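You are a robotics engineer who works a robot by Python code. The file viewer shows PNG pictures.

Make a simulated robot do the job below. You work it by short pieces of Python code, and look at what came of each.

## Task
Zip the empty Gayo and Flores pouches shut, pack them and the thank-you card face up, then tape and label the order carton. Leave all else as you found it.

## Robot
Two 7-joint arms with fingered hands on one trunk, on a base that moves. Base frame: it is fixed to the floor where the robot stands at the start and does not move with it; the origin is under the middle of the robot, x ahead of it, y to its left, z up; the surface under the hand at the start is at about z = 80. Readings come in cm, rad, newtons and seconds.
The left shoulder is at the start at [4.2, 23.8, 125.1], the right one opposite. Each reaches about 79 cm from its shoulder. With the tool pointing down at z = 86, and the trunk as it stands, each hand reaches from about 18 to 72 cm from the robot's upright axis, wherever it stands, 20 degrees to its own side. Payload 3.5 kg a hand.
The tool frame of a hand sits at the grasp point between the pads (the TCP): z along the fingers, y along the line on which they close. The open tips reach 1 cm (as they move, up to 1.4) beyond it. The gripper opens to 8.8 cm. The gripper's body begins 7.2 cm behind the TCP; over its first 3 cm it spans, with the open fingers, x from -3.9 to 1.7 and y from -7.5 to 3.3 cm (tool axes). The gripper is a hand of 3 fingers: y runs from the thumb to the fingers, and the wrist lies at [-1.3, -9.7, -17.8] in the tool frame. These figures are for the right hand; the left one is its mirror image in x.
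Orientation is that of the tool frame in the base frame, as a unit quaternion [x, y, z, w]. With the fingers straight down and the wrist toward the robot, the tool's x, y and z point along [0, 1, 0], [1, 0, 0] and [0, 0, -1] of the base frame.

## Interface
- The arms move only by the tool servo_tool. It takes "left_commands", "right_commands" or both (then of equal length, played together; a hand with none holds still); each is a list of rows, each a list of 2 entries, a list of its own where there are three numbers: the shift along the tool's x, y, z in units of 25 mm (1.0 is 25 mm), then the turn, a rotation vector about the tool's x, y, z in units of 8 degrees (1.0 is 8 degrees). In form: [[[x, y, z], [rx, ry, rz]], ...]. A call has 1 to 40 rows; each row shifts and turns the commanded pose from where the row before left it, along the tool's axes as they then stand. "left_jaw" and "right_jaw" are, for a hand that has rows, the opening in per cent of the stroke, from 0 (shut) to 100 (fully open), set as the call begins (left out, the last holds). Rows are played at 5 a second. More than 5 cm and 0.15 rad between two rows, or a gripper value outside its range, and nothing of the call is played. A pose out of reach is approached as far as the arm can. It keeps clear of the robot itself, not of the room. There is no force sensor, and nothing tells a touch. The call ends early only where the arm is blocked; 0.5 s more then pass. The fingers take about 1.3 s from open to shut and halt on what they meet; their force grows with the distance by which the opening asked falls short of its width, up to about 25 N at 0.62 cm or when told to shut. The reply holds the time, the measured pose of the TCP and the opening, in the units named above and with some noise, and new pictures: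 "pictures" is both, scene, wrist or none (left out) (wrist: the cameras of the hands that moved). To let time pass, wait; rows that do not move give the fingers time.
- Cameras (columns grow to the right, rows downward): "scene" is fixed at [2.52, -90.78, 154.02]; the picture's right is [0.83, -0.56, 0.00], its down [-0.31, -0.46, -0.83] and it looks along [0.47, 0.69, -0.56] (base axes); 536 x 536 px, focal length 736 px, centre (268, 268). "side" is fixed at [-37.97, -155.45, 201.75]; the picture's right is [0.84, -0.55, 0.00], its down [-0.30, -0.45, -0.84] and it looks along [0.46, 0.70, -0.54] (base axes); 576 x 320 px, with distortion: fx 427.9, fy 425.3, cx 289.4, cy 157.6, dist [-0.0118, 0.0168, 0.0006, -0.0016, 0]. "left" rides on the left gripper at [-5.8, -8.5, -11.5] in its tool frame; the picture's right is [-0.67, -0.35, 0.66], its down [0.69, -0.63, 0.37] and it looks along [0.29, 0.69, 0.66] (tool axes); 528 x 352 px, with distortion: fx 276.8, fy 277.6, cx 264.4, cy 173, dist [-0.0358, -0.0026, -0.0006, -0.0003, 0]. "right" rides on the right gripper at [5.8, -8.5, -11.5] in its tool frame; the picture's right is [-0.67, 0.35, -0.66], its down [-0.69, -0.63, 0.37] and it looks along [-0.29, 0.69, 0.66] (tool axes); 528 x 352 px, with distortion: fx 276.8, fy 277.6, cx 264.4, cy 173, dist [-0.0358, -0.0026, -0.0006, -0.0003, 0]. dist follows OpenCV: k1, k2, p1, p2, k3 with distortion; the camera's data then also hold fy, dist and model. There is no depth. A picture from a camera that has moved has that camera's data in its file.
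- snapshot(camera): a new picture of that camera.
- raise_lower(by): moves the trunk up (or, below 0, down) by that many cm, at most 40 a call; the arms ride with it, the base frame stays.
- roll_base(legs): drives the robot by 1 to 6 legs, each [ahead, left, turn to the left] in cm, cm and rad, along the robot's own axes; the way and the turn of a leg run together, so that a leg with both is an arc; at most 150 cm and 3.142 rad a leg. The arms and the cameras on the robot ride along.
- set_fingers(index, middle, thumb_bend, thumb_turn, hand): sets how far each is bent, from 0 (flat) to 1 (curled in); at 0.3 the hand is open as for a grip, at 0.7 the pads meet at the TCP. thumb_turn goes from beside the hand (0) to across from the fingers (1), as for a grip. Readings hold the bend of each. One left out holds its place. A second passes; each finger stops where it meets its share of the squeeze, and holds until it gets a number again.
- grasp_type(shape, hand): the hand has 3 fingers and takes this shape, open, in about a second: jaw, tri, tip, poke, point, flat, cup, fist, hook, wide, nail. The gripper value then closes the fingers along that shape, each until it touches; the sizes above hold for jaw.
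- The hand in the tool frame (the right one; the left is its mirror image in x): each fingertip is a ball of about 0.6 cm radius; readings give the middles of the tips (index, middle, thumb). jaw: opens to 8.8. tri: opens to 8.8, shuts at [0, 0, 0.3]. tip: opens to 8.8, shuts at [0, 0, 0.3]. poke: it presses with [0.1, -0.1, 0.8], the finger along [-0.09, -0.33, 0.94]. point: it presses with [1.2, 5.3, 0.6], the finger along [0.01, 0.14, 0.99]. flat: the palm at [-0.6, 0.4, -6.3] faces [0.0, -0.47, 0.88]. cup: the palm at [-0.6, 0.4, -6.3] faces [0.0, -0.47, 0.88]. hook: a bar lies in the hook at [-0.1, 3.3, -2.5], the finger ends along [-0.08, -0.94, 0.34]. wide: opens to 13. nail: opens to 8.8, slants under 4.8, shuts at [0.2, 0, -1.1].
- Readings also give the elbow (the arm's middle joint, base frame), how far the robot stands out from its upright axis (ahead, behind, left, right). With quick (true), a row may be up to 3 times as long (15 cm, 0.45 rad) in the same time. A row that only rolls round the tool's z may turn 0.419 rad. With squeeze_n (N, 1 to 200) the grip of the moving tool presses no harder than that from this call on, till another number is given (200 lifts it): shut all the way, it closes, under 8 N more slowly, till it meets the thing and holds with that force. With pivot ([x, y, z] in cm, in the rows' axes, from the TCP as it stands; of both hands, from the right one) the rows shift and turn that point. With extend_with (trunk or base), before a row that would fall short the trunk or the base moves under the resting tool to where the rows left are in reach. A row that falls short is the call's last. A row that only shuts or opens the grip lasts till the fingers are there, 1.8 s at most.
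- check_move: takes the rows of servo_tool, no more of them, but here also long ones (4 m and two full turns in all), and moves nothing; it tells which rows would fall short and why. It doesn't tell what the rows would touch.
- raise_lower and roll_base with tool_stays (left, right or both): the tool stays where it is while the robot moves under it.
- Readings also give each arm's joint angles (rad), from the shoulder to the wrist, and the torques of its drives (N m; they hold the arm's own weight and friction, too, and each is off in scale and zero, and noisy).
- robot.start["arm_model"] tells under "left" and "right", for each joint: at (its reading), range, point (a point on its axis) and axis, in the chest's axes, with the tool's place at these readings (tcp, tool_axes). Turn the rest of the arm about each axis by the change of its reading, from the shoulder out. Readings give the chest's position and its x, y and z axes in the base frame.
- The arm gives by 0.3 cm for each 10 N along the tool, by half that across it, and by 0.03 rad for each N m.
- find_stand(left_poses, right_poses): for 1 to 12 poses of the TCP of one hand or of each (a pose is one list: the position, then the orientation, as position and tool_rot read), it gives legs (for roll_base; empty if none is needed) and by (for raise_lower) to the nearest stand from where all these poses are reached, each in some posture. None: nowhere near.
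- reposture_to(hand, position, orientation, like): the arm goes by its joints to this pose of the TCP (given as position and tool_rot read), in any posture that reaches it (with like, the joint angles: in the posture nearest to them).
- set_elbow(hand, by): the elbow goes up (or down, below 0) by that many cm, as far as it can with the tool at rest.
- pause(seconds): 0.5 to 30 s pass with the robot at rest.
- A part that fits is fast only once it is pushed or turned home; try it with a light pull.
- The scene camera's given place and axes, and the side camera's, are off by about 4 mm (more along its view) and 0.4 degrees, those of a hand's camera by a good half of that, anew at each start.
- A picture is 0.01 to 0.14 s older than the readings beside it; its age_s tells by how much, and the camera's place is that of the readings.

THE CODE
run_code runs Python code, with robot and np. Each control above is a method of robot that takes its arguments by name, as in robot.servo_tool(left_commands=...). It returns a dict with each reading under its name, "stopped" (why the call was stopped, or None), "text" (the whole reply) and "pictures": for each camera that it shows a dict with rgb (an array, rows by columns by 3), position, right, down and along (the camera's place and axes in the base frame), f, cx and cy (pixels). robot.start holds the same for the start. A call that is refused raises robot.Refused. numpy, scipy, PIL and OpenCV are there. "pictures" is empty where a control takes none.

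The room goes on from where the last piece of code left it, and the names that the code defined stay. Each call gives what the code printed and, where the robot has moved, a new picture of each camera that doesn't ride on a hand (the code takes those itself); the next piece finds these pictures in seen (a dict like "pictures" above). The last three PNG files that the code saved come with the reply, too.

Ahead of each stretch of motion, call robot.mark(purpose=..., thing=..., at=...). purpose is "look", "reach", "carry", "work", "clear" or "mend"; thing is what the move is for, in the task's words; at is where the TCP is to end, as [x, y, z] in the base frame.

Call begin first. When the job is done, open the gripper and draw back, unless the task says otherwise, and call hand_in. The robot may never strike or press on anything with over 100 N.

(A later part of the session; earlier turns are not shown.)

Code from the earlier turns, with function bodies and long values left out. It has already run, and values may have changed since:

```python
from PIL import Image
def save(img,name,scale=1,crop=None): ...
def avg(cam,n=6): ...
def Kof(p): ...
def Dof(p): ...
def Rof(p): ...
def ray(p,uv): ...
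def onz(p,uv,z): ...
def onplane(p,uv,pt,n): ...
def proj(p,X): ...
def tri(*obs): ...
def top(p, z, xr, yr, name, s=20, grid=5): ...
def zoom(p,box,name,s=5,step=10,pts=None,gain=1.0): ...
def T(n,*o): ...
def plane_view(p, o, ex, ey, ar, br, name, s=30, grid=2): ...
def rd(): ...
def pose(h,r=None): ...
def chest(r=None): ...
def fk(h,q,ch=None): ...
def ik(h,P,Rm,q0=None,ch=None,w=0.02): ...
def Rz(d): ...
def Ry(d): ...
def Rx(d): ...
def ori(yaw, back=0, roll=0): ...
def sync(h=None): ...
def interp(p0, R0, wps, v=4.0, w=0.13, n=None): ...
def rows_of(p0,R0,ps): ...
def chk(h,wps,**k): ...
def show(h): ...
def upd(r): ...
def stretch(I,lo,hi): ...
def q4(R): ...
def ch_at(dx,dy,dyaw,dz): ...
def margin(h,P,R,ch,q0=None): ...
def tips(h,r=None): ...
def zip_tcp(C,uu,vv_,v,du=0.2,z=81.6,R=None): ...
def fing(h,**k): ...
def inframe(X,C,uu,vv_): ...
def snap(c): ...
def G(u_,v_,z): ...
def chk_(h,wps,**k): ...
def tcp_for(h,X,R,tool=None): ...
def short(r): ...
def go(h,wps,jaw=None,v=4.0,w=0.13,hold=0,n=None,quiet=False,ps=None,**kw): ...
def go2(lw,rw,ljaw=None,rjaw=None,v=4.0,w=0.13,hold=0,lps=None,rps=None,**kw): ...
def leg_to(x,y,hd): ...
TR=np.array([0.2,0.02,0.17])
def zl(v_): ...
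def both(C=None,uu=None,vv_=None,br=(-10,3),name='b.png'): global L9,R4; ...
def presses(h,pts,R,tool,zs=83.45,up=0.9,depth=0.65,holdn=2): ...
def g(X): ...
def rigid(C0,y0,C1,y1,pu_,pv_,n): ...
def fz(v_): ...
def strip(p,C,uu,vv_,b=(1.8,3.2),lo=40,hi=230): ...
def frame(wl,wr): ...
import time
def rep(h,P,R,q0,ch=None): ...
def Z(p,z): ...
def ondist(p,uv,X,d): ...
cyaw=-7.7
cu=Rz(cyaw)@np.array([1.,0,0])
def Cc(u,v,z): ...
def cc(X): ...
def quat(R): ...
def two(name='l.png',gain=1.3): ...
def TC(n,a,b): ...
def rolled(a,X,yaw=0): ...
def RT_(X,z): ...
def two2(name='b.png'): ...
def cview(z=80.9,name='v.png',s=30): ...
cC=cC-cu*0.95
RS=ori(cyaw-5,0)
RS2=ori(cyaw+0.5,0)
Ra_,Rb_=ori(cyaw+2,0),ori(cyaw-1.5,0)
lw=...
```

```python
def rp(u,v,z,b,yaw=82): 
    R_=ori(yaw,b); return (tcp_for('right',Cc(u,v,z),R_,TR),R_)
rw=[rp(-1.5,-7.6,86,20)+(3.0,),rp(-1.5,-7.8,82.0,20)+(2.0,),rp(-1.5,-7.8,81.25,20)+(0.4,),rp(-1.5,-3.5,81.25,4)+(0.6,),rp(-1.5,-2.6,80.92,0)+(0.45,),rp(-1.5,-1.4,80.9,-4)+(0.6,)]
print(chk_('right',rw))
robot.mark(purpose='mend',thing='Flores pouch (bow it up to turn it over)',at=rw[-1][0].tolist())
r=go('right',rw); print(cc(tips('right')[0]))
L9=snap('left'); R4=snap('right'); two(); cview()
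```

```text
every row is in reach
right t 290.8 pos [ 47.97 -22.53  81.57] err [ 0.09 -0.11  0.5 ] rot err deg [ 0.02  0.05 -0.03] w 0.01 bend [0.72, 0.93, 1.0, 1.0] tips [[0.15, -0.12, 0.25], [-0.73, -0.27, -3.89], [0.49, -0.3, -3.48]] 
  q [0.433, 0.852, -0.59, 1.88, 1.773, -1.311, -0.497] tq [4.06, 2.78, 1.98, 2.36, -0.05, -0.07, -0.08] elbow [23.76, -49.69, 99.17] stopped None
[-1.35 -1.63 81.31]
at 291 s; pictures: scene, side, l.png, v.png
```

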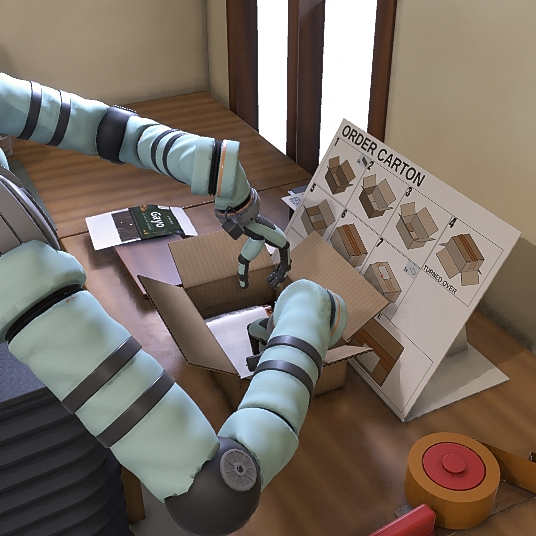

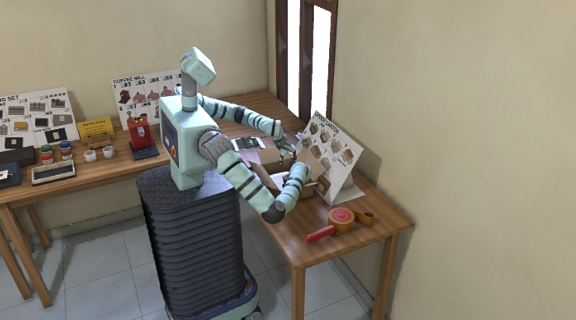

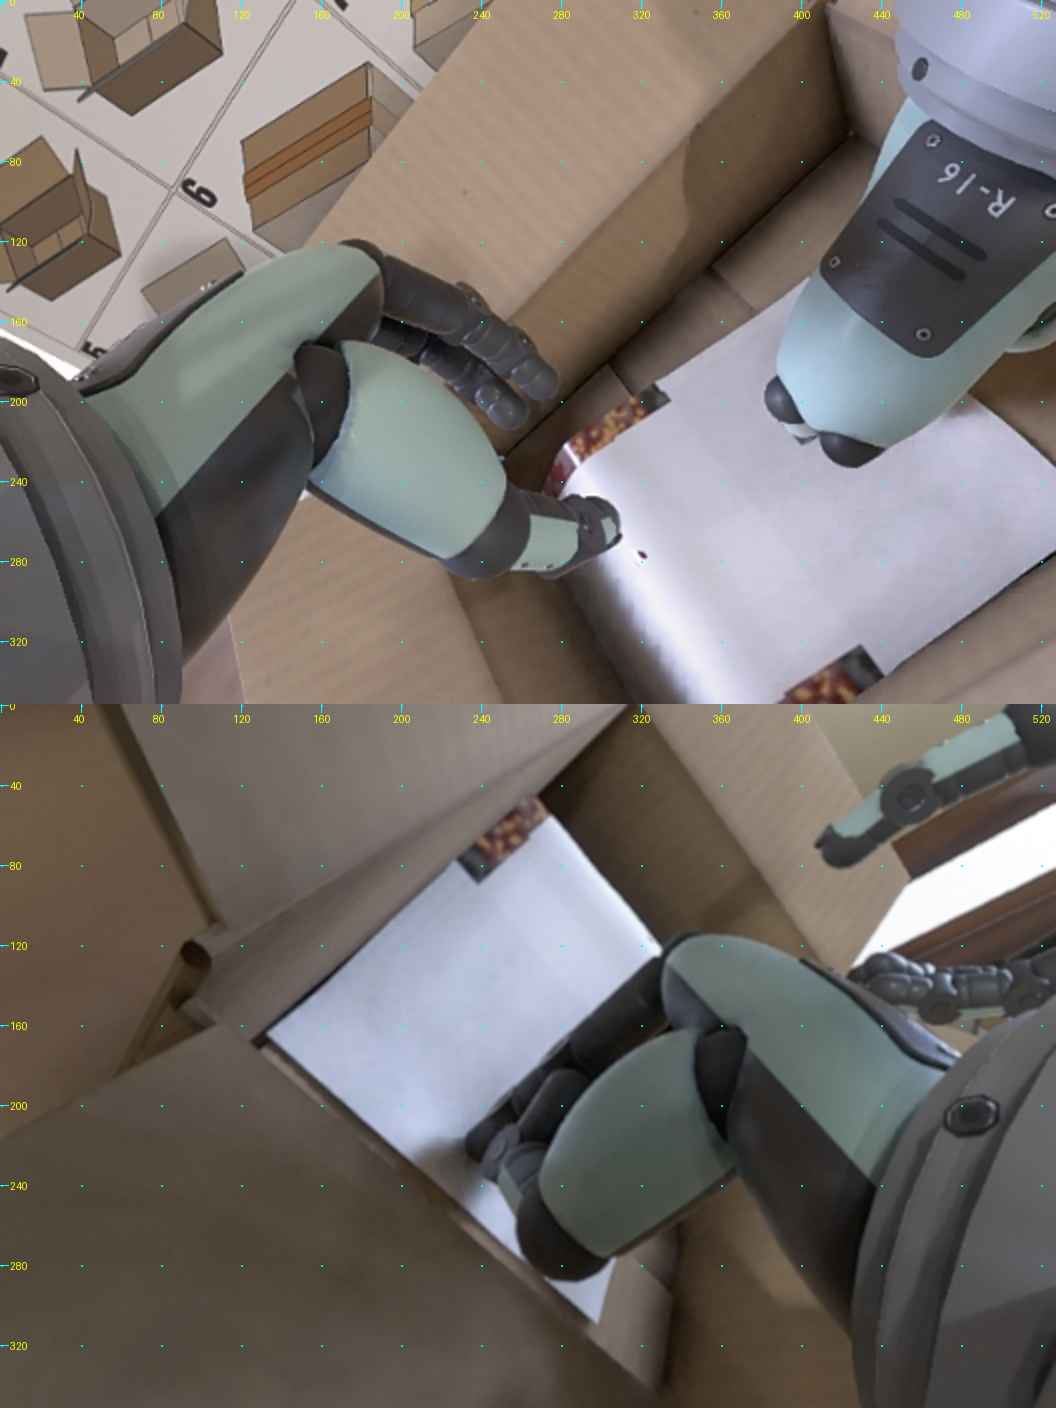

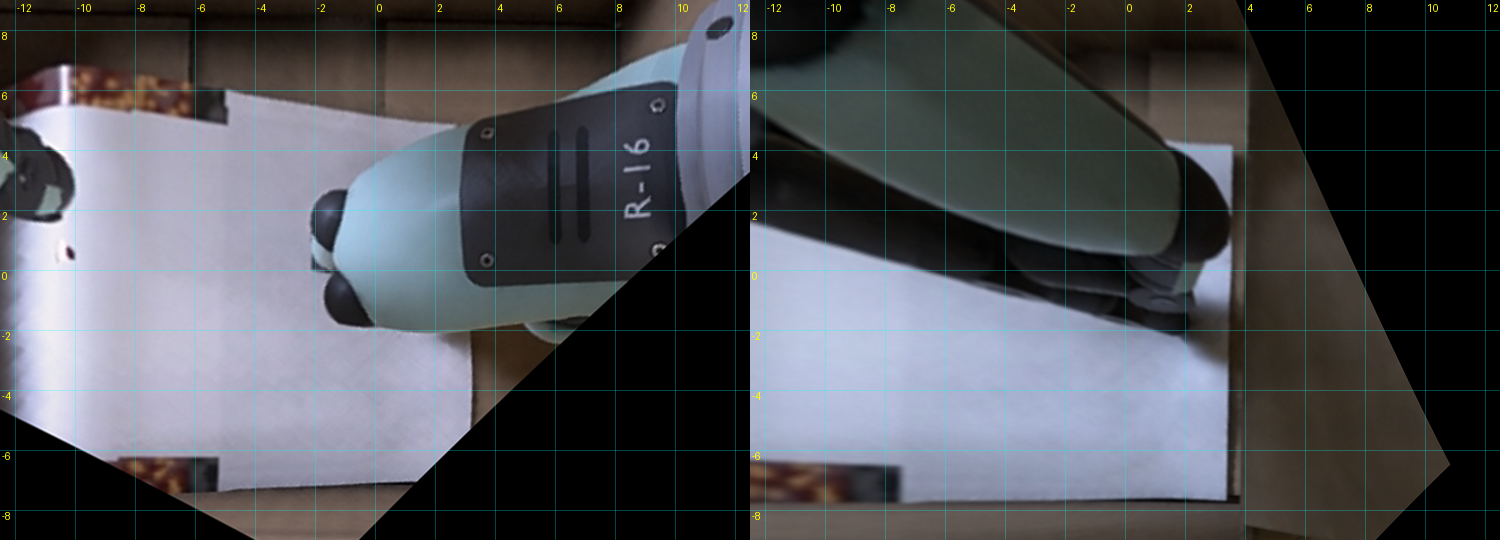

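```python
zoom(L9,(240,130,420,270),'b.png',s=7,gain=1.3,step=10)
for uv in [(395,148),(360,173),(326,193),(316,199),(300,210),(290,217),(283,222),(277,229),(273,238),(272,246)]:
    print(uv,cc(onplane(L9,uv,Cc(4.6,0,0),cu)).round(2))
print('far-left floor corner',cc(onz(L9,(250.5,228.5),80.75)),'far-right',cc(onz(L9,(425,66),80.75)),'flap edges',cc(onz(L9,(304,183),80.7)),cc(onz(L9,(353,134),80.7)))
print('wall top',cc(onz(L9,(262,163),88)),cc(onz(L9,(412,2),88)),cc(onz(L9,(250,350),88)),cc(onz(L9,(222,288),88)))
```

```text
(395, 148) [ 4.6  -1.61 81.25]
(360, 173) [ 4.6   1.7  82.39]
(326, 193) [ 4.6   4.54 84.13]
(316, 199) [ 4.6   5.36 84.61]
(300, 210) [ 4.6   6.78 85.15]
(290, 217) [ 4.6   7.67 85.47]
(283, 222) [ 4.6   8.31 85.68]
(277, 229) [ 4.6   9.16 85.48]
(273, 238) [ 4.6  10.26 84.69]
(272, 246) [ 4.6  11.32 83.53]
far-left floor corner [ 8.77 13.89 80.75] far-right [ 8.28 -8.14 80.75] flap edges [ 8.31  6.28 80.7 ] [ 8.44 -0.17 80.7 ]
wall top [ 8.3   6.12 88.  ] [ 8.47 -8.3  88.  ] [-1.59 14.4  88.  ] [ 3.   14.43 88.  ]
at 291 s; pictures: b.png
```

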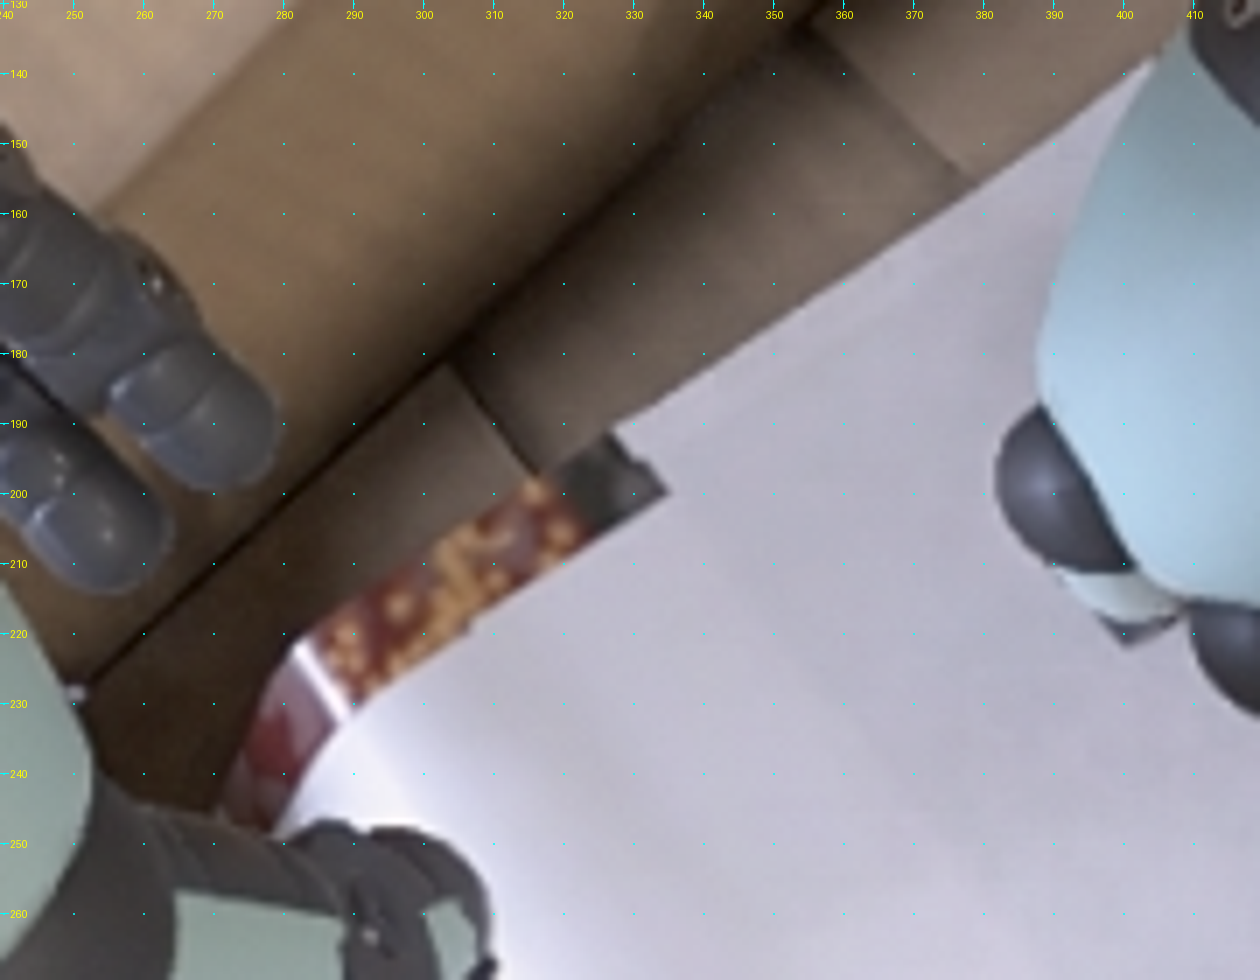

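```python
P,R=pose('left')
def intool(p,uv,x,P,R): return R.T@(onplane(p,uv,P+R[:,0]*x,R[:,0])-P)
for nm,uv,x in [('MCP',(178,130),-1.9),('PIP',(236,148),-1.3),('DIP',(262,170),-1.15),('tip',(270,189),-0.5)]: print('0.54',nm,intool(L9,uv,x,P,R).round(2))
for nm,uv,x in [('PIP',(228,142),-1.3),('DIP',(247,154),-1.15),('tip',(256,167),-0.5)]: print('0.32',nm,intool(L9,uv,x,P,R).round(2))
R4s=snap('scene')
plane_view(R4,P-R[:,0]*0.5,R[:,1],-R[:,2],(-8,8),(-2,12),'b.png',s=50,grid=1)
plane_view(R4s,P-R[:,0]*0.5,R[:,1],-R[:,2],(-10,8),(-2,14),'v.png',s=50,grid=1)
```

```text
0.54 MCP [-1.9   0.22 -7.55]
0.54 PIP [-1.3   3.29 -2.97]
0.54 DIP [-1.15  2.73 -0.95]
0.54 tip [-0.5   2.3   0.21]
0.32 PIP [-1.3   3.46 -3.51]
0.32 DIP [-1.15  3.77 -1.76]
0.32 tip [-0.5   4.3  -0.08]
at 291 s; pictures: b.png, v.png
```

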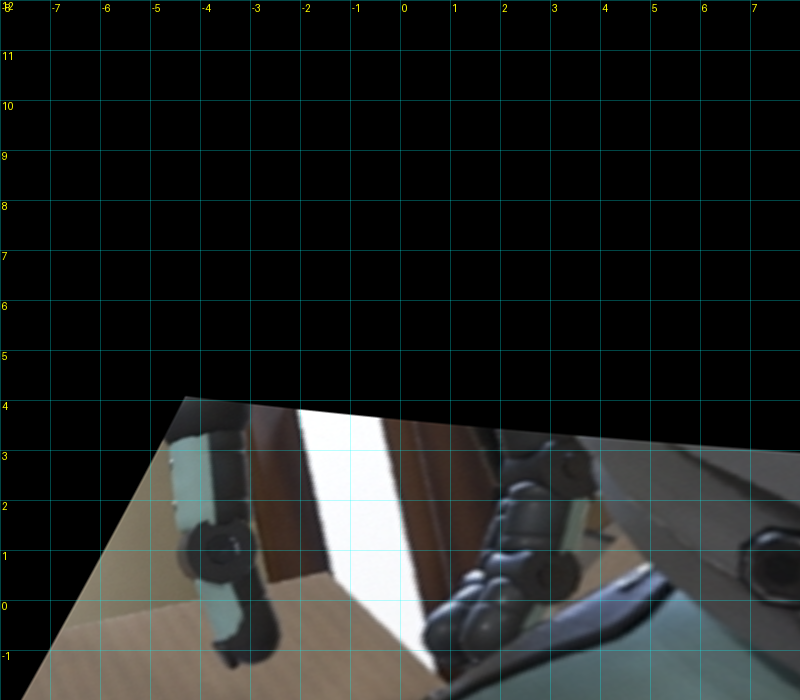

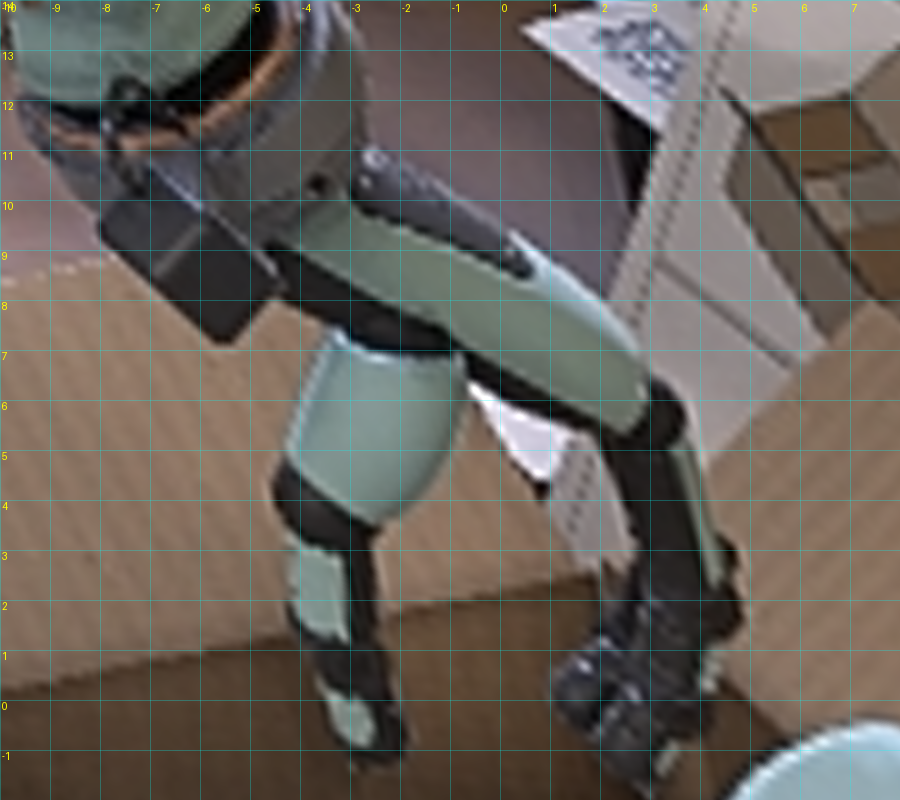

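```python
RH=ori(cyaw,12)
robot.mark(purpose='mend',thing='Flores pouch (get the fingers under its far edge)',at=Cc(2.3,7.6,83.7).tolist())
fing('left',index=0.4,middle=0.4,thumb_bend=0.05)
t_=np.array(rd()['left_fingertips']); tf=(t_[0]+t_[1])/2
p1=Cc(6.05,7.7,87.0)-RH@tf; p2=Cc(6.0,7.7,82.6)-RH@tf
print('thumb at depth',cc(p2+RH@t_[2]))
r=go('left',[(p1,RH,1.5)])
print(cc(tips('left')))
L9=snap('left'); R4=snap('right'); two()
```

```text
left t 292.8 bend [0.4, 0.4, 0.0, 0.99] w 8.83 tips [[-0.54, 3.82, 0.33], [0.9, 3.89, 0.29], [0.57, -6.44, -0.62]] None
thumb at depth [-3.88  8.09 85.65]
left t 294.0 pos [ 52.54 -13.89  87.81] err [-0.15  0.14 -0.29] rot err deg [ 0.09  0.12 -0.06] w 8.83 bend [0.4, 0.4, 0.0, 0.99] tips [[-0.54, 3.82, 0.33], [0.9, 3.89, 0.29], [0.57, -6.44, -0.62]] 
  q [1.134, 0.236, -1.112, 1.655, 1.297, -2.049, 2.054] tq [12.0, 1.35, 4.94, 3.02, -0.27, -0.04, 0.06] elbow [44.3, 16.6, 104.3] stopped None
[[ 5.84  7.1  86.68]
 [ 5.92  8.54 86.71]
 [-3.99  8.22 89.77]]
at 294 s; pictures: scene, side, l.png
```

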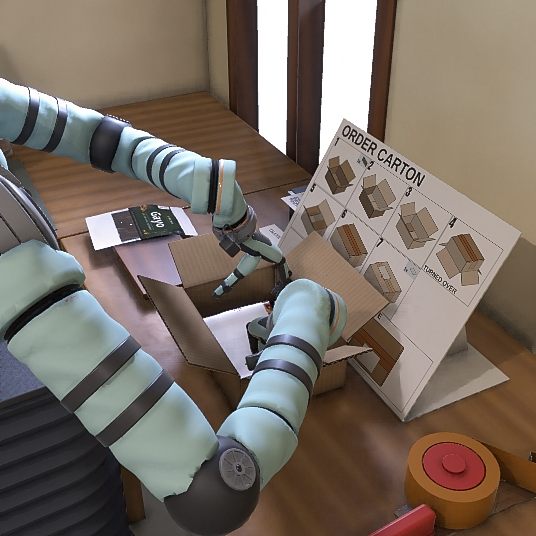

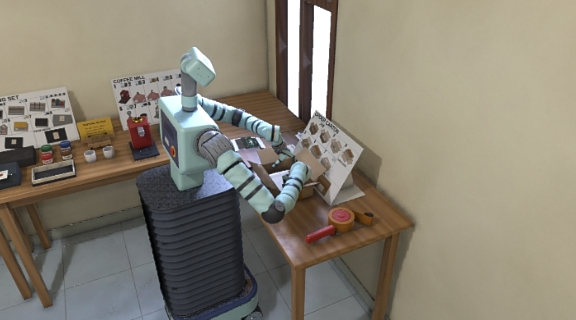

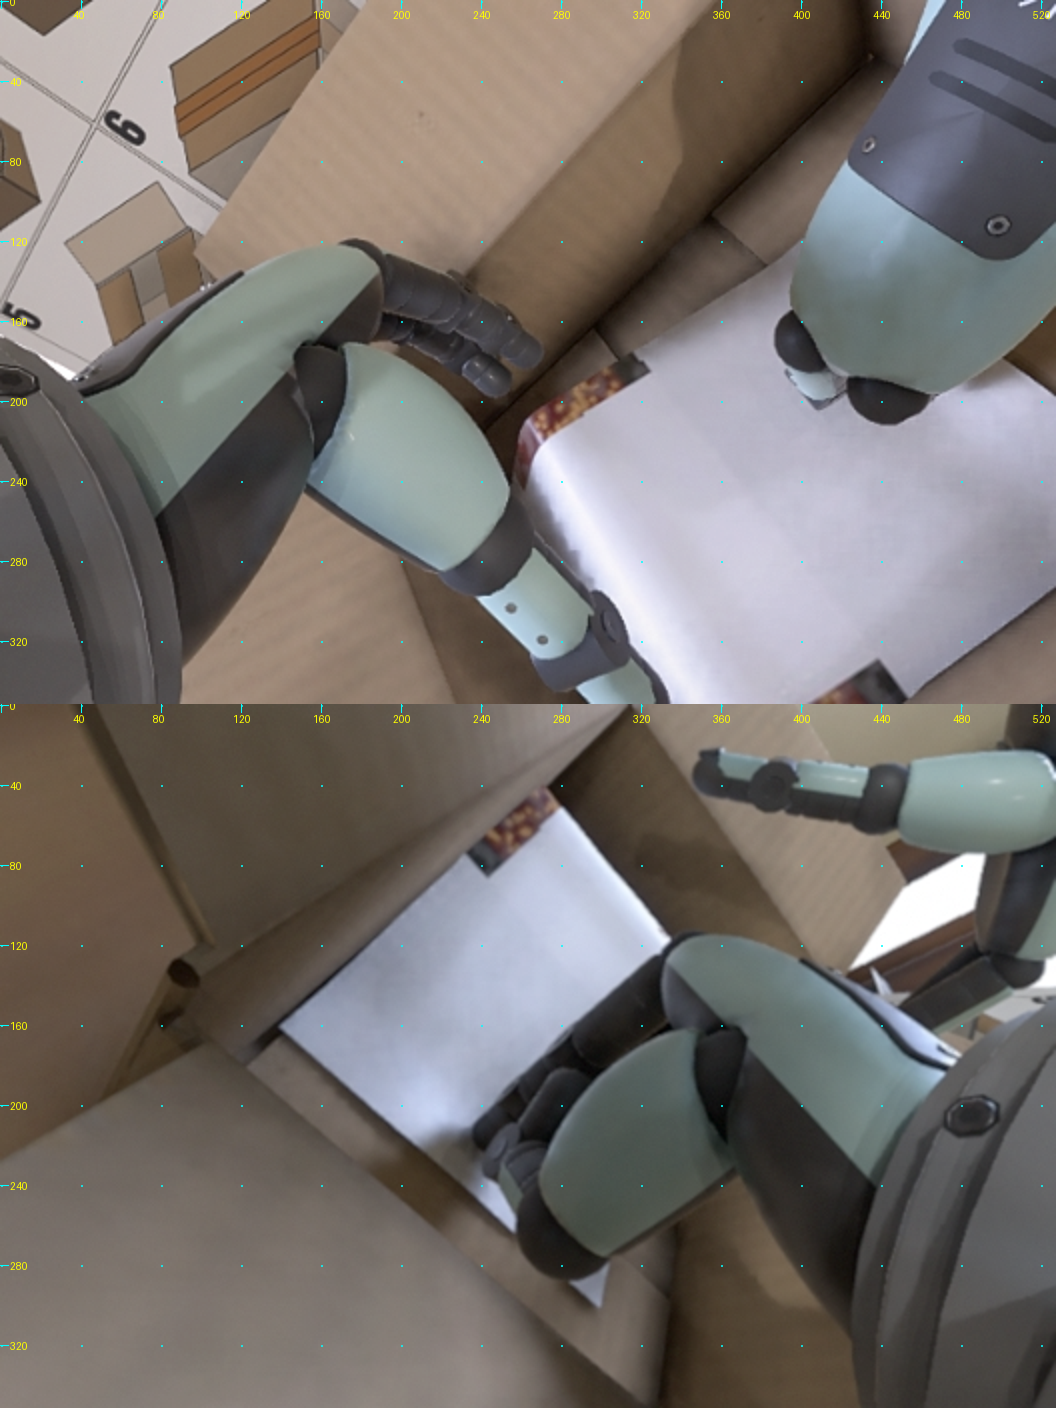

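```python
for uv in [(313.5,175.5),(280,196),(266,206),(259,218)]:
    print(uv,cc(onplane(L9,uv,Cc(5.0,0,0),cu)).round(2))
p2=Cc(6.1,7.7,82.85)-RH@tf
r=go('left',[(p2,RH,1.0)]); print(cc(tips('left')))
La=snap('left')
fing('left',index=0.52,middle=0.52)
r=go('left',[(p2+cu*0.7,RH,0.7)])
fing('left',index=0.66,middle=0.66); print(cc(tips('left')))
L9=snap('left'); R4=snap('right'); two(); save(La['rgb'],'b.png',1)
```

```text
(313.5, 175.5) [ 5.    5.09 83.4 ]
(280, 196) [ 5.    7.57 84.68]
(266, 206) [ 5.    8.7  85.05]
(259, 218) [ 5.    9.92 84.5 ]
left t 296.6 pos [ 52.64 -13.92  83.76] err [-0.1   0.12 -0.19] rot err deg [ 0.18  0.19 -0.06] w 8.83 bend [0.4, 0.4, 0.0, 0.99] tips [[-0.54, 3.82, 0.33], [0.9, 3.89, 0.29], [0.57, -6.44, -0.62]] 
  q [1.077, 0.216, -1.161, 1.587, 1.168, -1.923, 1.981] tq [11.9, -0.15, 4.85, 2.91, -0.32, -0.02, 0.06] elbow [42.92, 16.72, 102.47] stopped None
[[ 5.94  7.09 82.63]
 [ 6.02  8.53 82.66]
 [-3.88  8.2  85.73]]
left t 298.1 bend [0.52, 0.52, 0.0, 0.97] w 7.55 tips [[-0.45, 2.7, 0.37], [0.91, 2.57, 0.27], [0.57, -6.44, -0.62]] None
left t 298.9 pos [ 53.37 -14.09  83.77] err [-0.06  0.05 -0.18] rot err deg [ 0.18  0.19 -0.06] w 7.52 bend [0.52, 0.52, 0.0, 0.97] tips [[-0.45, 2.7, 0.37], [0.91, 2.57, 0.27], [0.57, -6.44, -0.62]] 
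  q [1.084, 0.213, -1.155, 1.564, 1.164, -1.906, 1.958] tq [12.0, 1.16, 4.39, 3.31, -0.31, -0.03, 0.05] elbow [43.33, 16.35, 102.53] stopped None
left t 299.8 bend [0.65, 0.65, 0.0, 0.97] w 6.1 tips [[-0.49, 1.11, 0.47], [0.91, 1.06, 0.39], [0.57, -6.44, -0.62]] None
[[ 4.02  7.05 83.03]
 [ 3.99  8.45 83.13]
 [-3.12  8.11 85.7 ]]
at 300 s; pictures: scene, side, l.png, b.png
```

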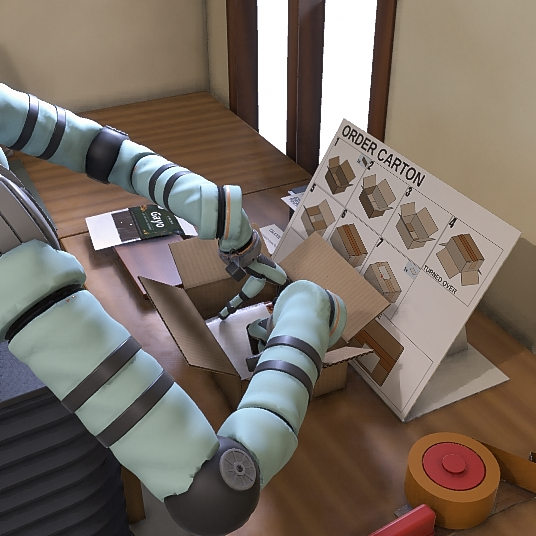

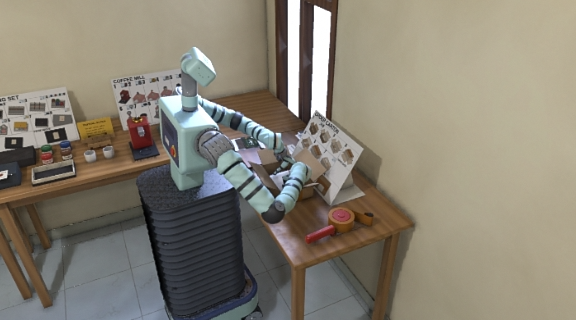

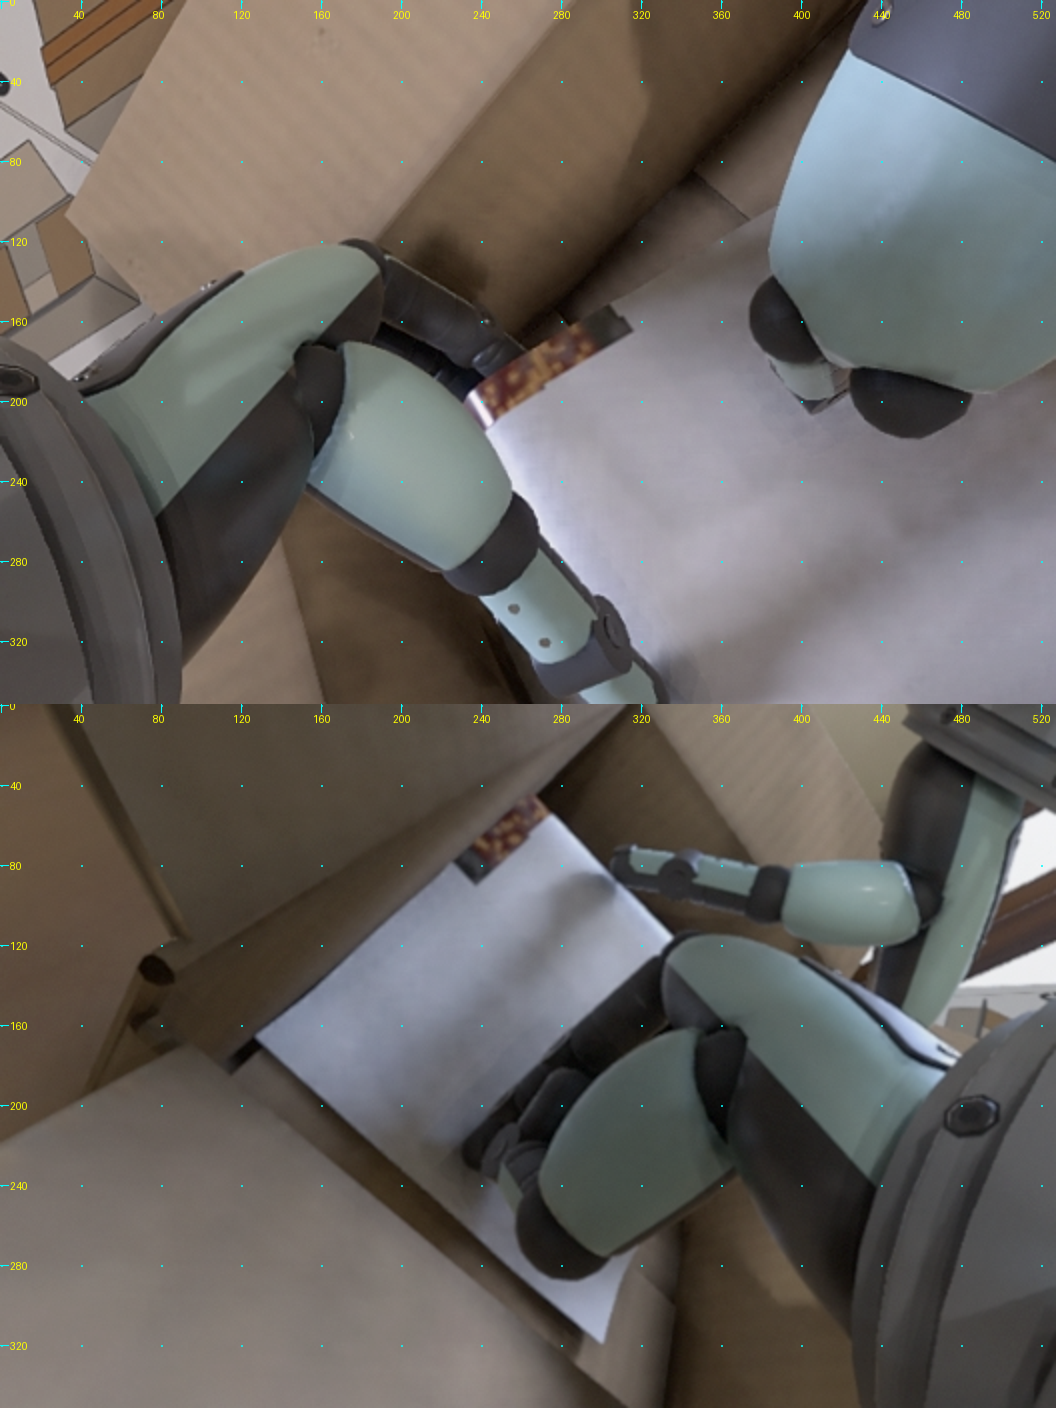

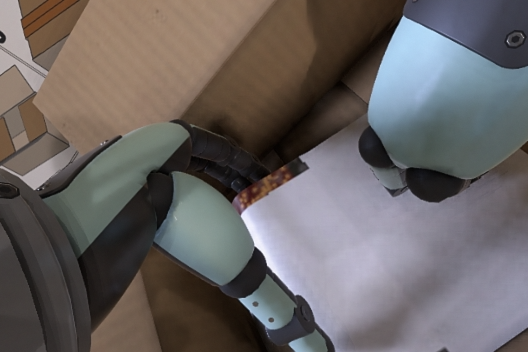

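```python
t_=np.array(rd()['left_fingertips']); tf=(t_[0]+t_[1])/2
def lp(u,v,z,b,yaw=None):
    R_=ori(cyaw if yaw is None else yaw,b); return (Cc(u,v,z)-R_@tf,R_)
robot.mark(purpose='mend',thing='Flores pouch (lift its far edge)',at=lp(2.8,7.6,85.6,28)[0].tolist())
r=go('left',[lp(3.6,7.7,84.4,18)+(0.6,),lp(2.9,7.6,85.5,28)+(0.6,)])
r=go('right',[rp(-1.5,-1.9,81.75,-2)+(0.45,),rp(-1.5,-3.5,84.5,4)+(1.2,),(Cc(2.5,-8,96),ori(80,12),3.0)])
L9=snap('left'); R4=snap('right'); two(); print(cc(tips('left')))
```

```text
left t 302.0 pos [ 52.3  -14.21  86.28] err [-0.17 -0.07 -0.11] rot err deg [ 0.23  0.37 -0.21] w 6.08 bend [0.66, 0.65, 0.0, 0.97] tips [[-0.5, 1.13, 0.33], [0.95, 1.09, 0.31], [0.57, -6.44, -0.62]] 
  q [1.162, 0.173, -1.047, 1.405, 1.536, -2.03, 1.894] tq [11.97, 1.48, 4.56, 3.09, -0.15, 0.04, 0.08] elbow [44.06, 14.44, 104.75] stopped None
right t 304.7 pos [ 50.85 -29.44  96.19] err [ 0.09 -0.    0.19] rot err deg [ 0.12 -0.15 -0.14] w 0.01 bend [0.71, 0.93, 1.0, 1.0] tips [[0.22, -0.05, 0.18], [-0.73, -0.27, -3.89], [0.49, -0.3, -3.48]] 
  q [0.817, 1.154, -0.613, 1.979, 2.103, -1.658, -0.093] tq [8.35, 4.19, 7.39, 1.57, 0.29, 0.12, -0.01] elbow [29.15, -53.76, 110.91] stopped None
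[[ 2.85  6.79 85.41]
 [ 2.83  8.24 85.45]
 [-3.35  7.87 89.85]]
at 305 s; pictures: scene, side, l.png
```

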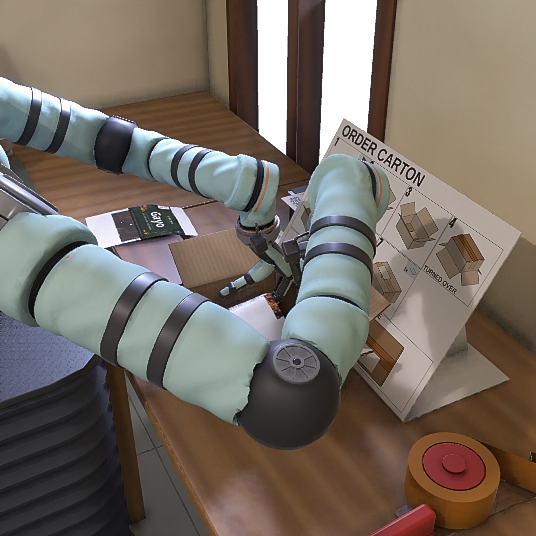

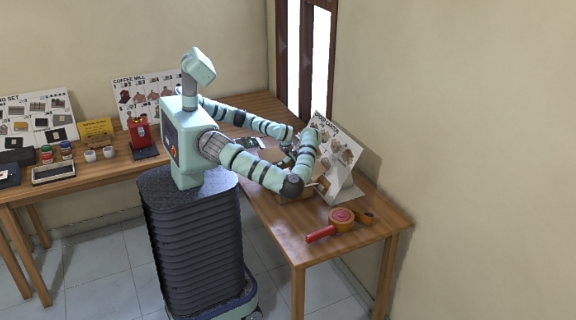

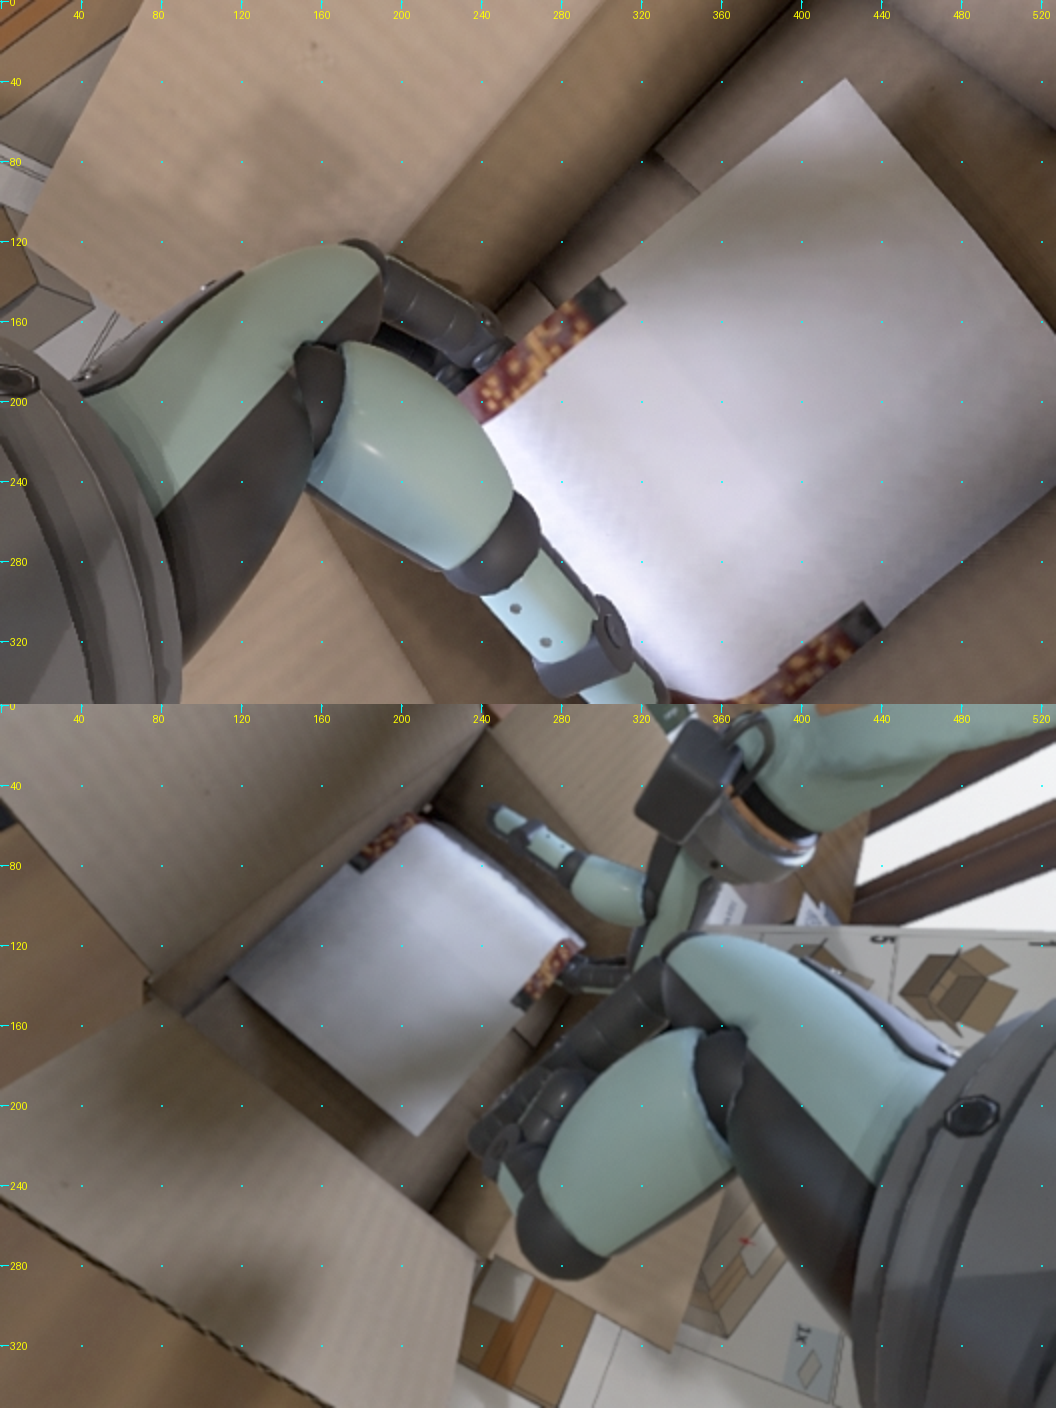

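```python
TC('bot far',(422,39),(208,215)); TC('band far out',(300,138),(259.5,152)); TC('band far in',(312.5,151),(254,148)); TC('band near in',(431,300),(179,84))
print(cc(onz(R4,(114,136),80.85)))
zoom(R4,(160,30,340,180),'b.png',s=7,gain=1.3,step=10,pts=tips('left'))
```

```text
bot far [ 3.91 -4.94 84.02] [0.18 0.18]
band far out [ 3.99  2.88 86.65] [0.3 0.3]
band far in [ 3.24  2.94 86.34] [0.19 0.19]
band near in [-6.58  4.34 82.99] [0.26 0.26]
[-7.58 -3.67 80.85]
at 305 s; pictures: b.png
```

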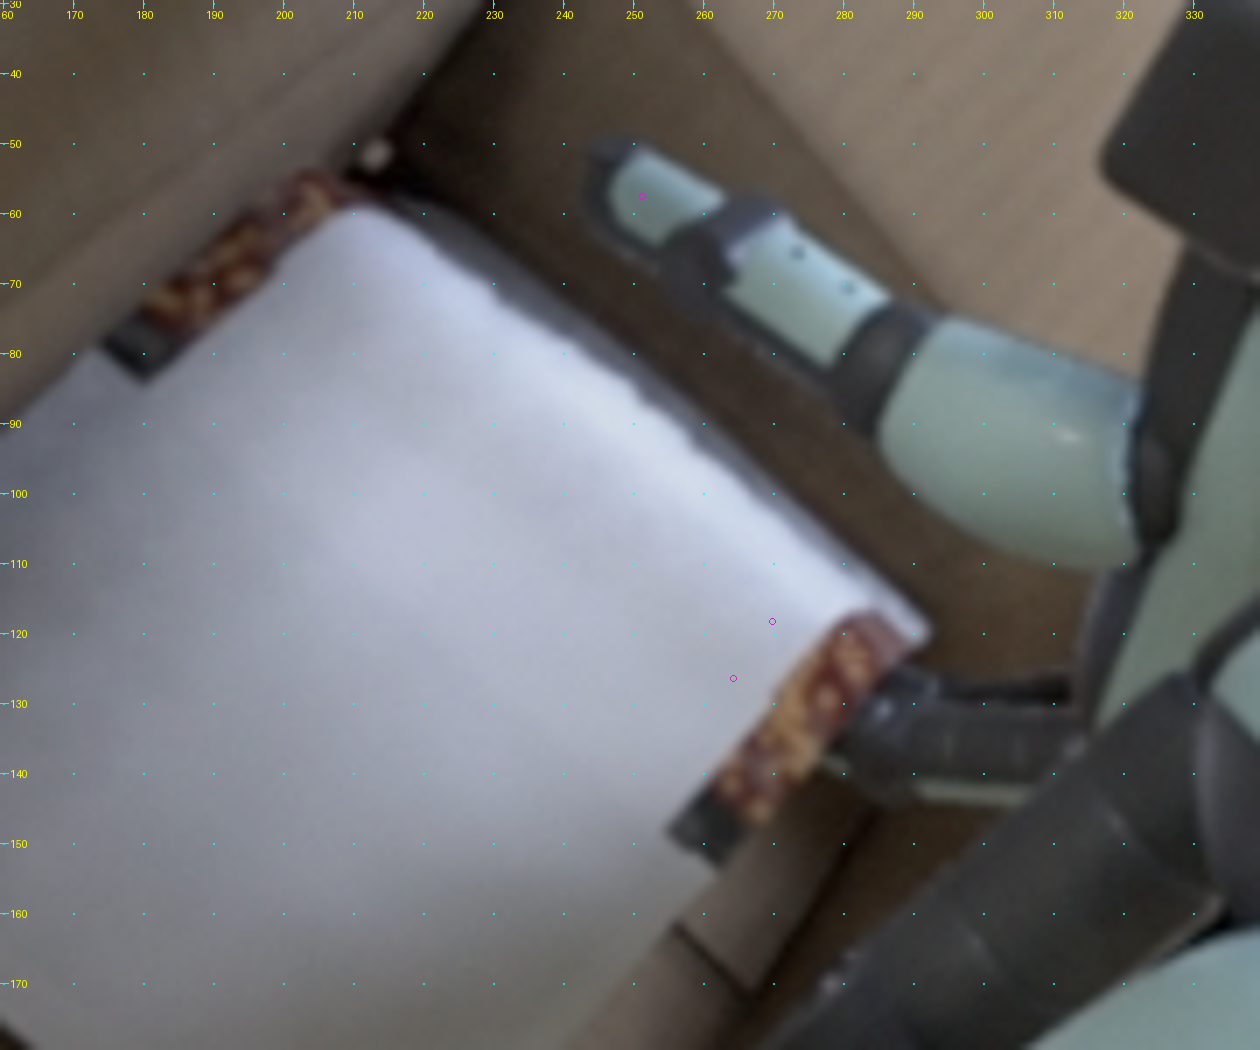

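```python
robot.mark(purpose='mend',thing='Flores pouch (stand it up)',at=lp(-0.3,7.2,89,42)[0].tolist())
r=go2([lp(1.8,7.5,87.0,36)+(0.7,),lp(-0.3,7.2,89.0,42)+(0.7,)],[(Cc(2.5,-10.5,97),ori(80,12),1.0)])
L9=snap('left'); R4=snap('right'); two(); print(cc(tips('left')))
```

```text
left t 306.6 pos [ 49.5  -14.21  89.99] err [ 0.02 -0.07 -0.06] rot err deg [ 0.01  0.11 -0.2 ] w 6.08 bend [0.66, 0.65, 0.0, 0.97] tips [[-0.5, 1.13, 0.33], [0.95, 1.09, 0.31], [0.57, -6.44, -0.62]] 
  q [1.251, 0.176, -1.028, 1.353, 1.918, -2.169, 1.981] tq [12.99, 1.42, 4.47, 2.2, 0.06, 0.03, 0.03] elbow [45.39, 13.97, 107.13] stopped None
right t 306.6 pos [ 50.56 -31.88  97.11] err [0.13 0.03 0.11] rot err deg [ 0.13 -0.04 -0.15] w 0.01 bend [0.71, 0.93, 1.0, 1.0] tips [[0.22, -0.05, 0.18], [-0.73, -0.27, -3.89], [0.49, -0.3, -3.48]] 
  q [0.787, 1.22, -0.572, 1.974, 2.166, -1.66, -0.152] tq [8.19, 4.56, 7.55, 1.61, 0.31, 0.13, 0.02] elbow [27.62, -54.44, 112.3] stopped None
[[-0.18  6.42 88.99]
 [-0.19  7.87 89.03]
 [-5.15  7.5  94.77]]
at 307 s; pictures: scene, side, l.png
```

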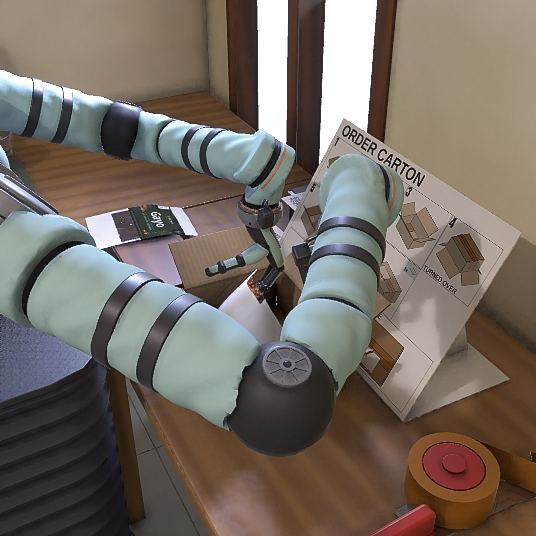

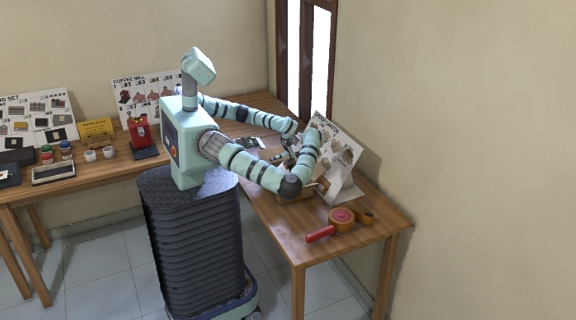

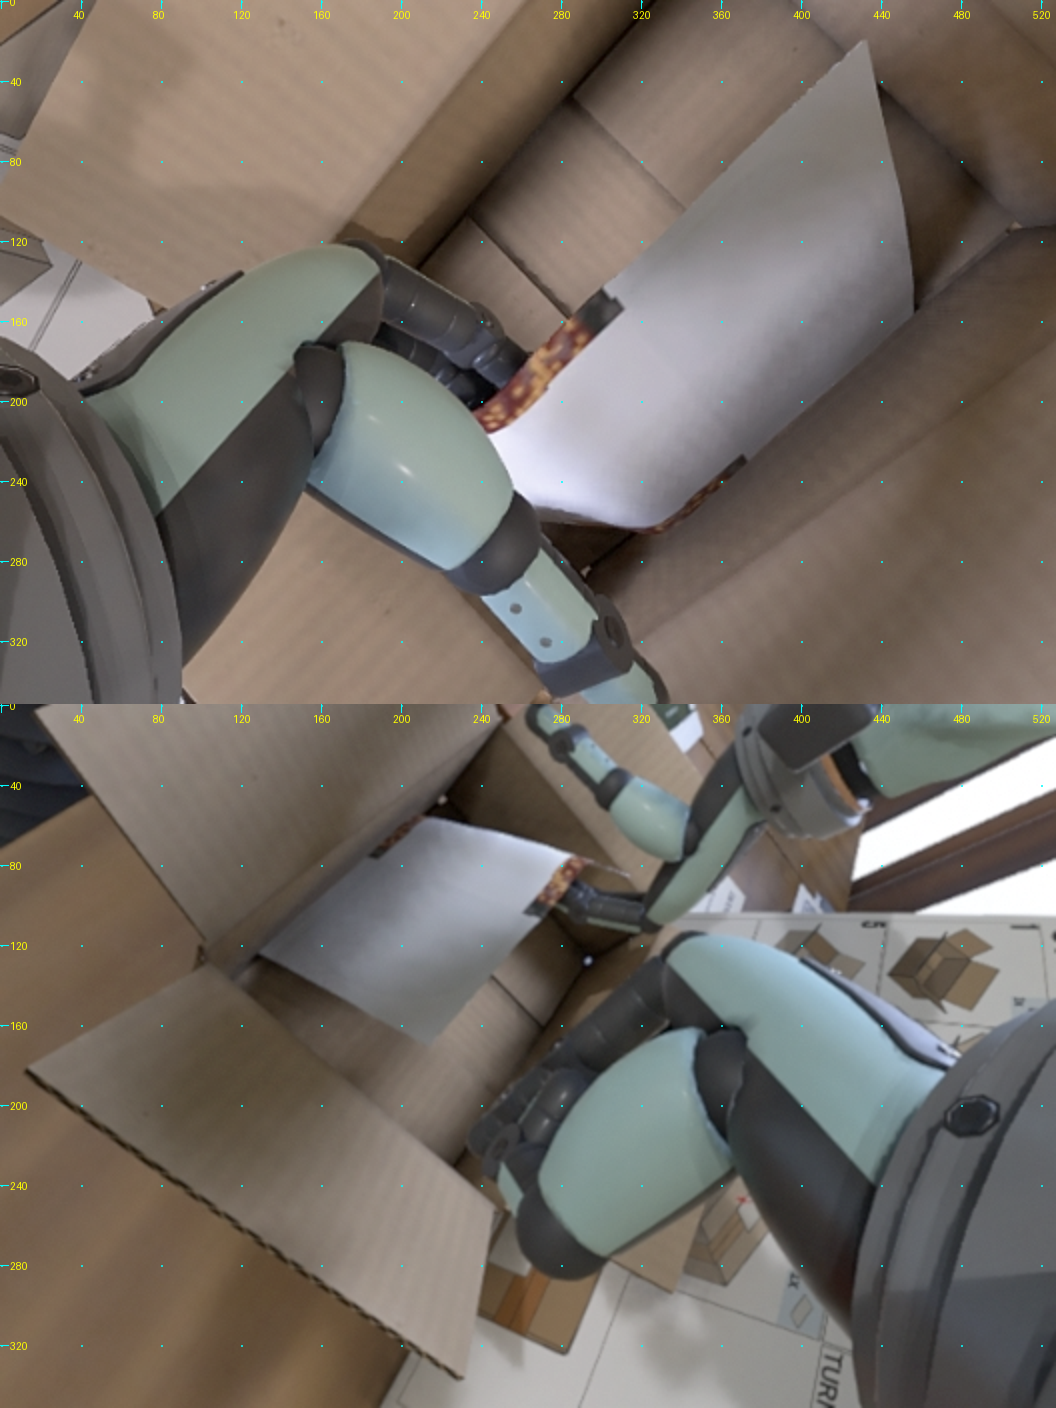

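```python
a=TC('bot far',(431,20),(215,169)); b=TC('bot near',(456,157),(128,125)); c=TC('band far out',(300.5,143),(266,107)); d=TC('band near in',(369,227),(186,76))
n=np.cross(c-a,b-a); n/=np.linalg.norm(n); print('normal',cc(n+cC), 'tips dist',[(t-c)@n for t in tips('left')])
e=(c-a)/np.linalg.norm(c-a); print('edge dir',cc(e+cC)); w2=np.cross(n,e); print('tips depth from edge',[(t-c)@w2 for t in tips('left')],'along',[(t-c)@e for t in tips('left')])
J=Image.new('RGB',(1400,700)); J.paste(zoom(R4,(230,40,330,140),None,s=7,gain=1.3,step=10,pts=tips('left')),(0,0)); J.paste(zoom(L9,(210,130,310,230),None,s=7,gain=1.3,step=10,pts=tips('left')),(700,0)); J.save('b.png')
```

```text
bot far [ 0.82 -5.36 89.18] [0.14 0.14]
bot near [-7.68 -3.63 80.1 ] [0.09 0.09]
band far out [ 1.02  2.85 90.24] [0.25 0.25]
band near in [-7.04  4.81 81.99] [0.25 0.25]
normal [-0.74 -0.07  0.67] tips dist [np.float64(-0.20141721156808093), np.float64(-0.26364515810148387), np.float64(7.2810498621932345)]
edge dir [0.02 0.99 0.13]
tips depth from edge [np.float64(2.114444137579086), np.float64(2.2514504170670935), np.float64(1.3986903499968901)] along [np.float64(3.3487702566771778), np.float64(4.791634408997516), np.float64(5.037759009049325)]
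at 307 s; pictures: b.png
```

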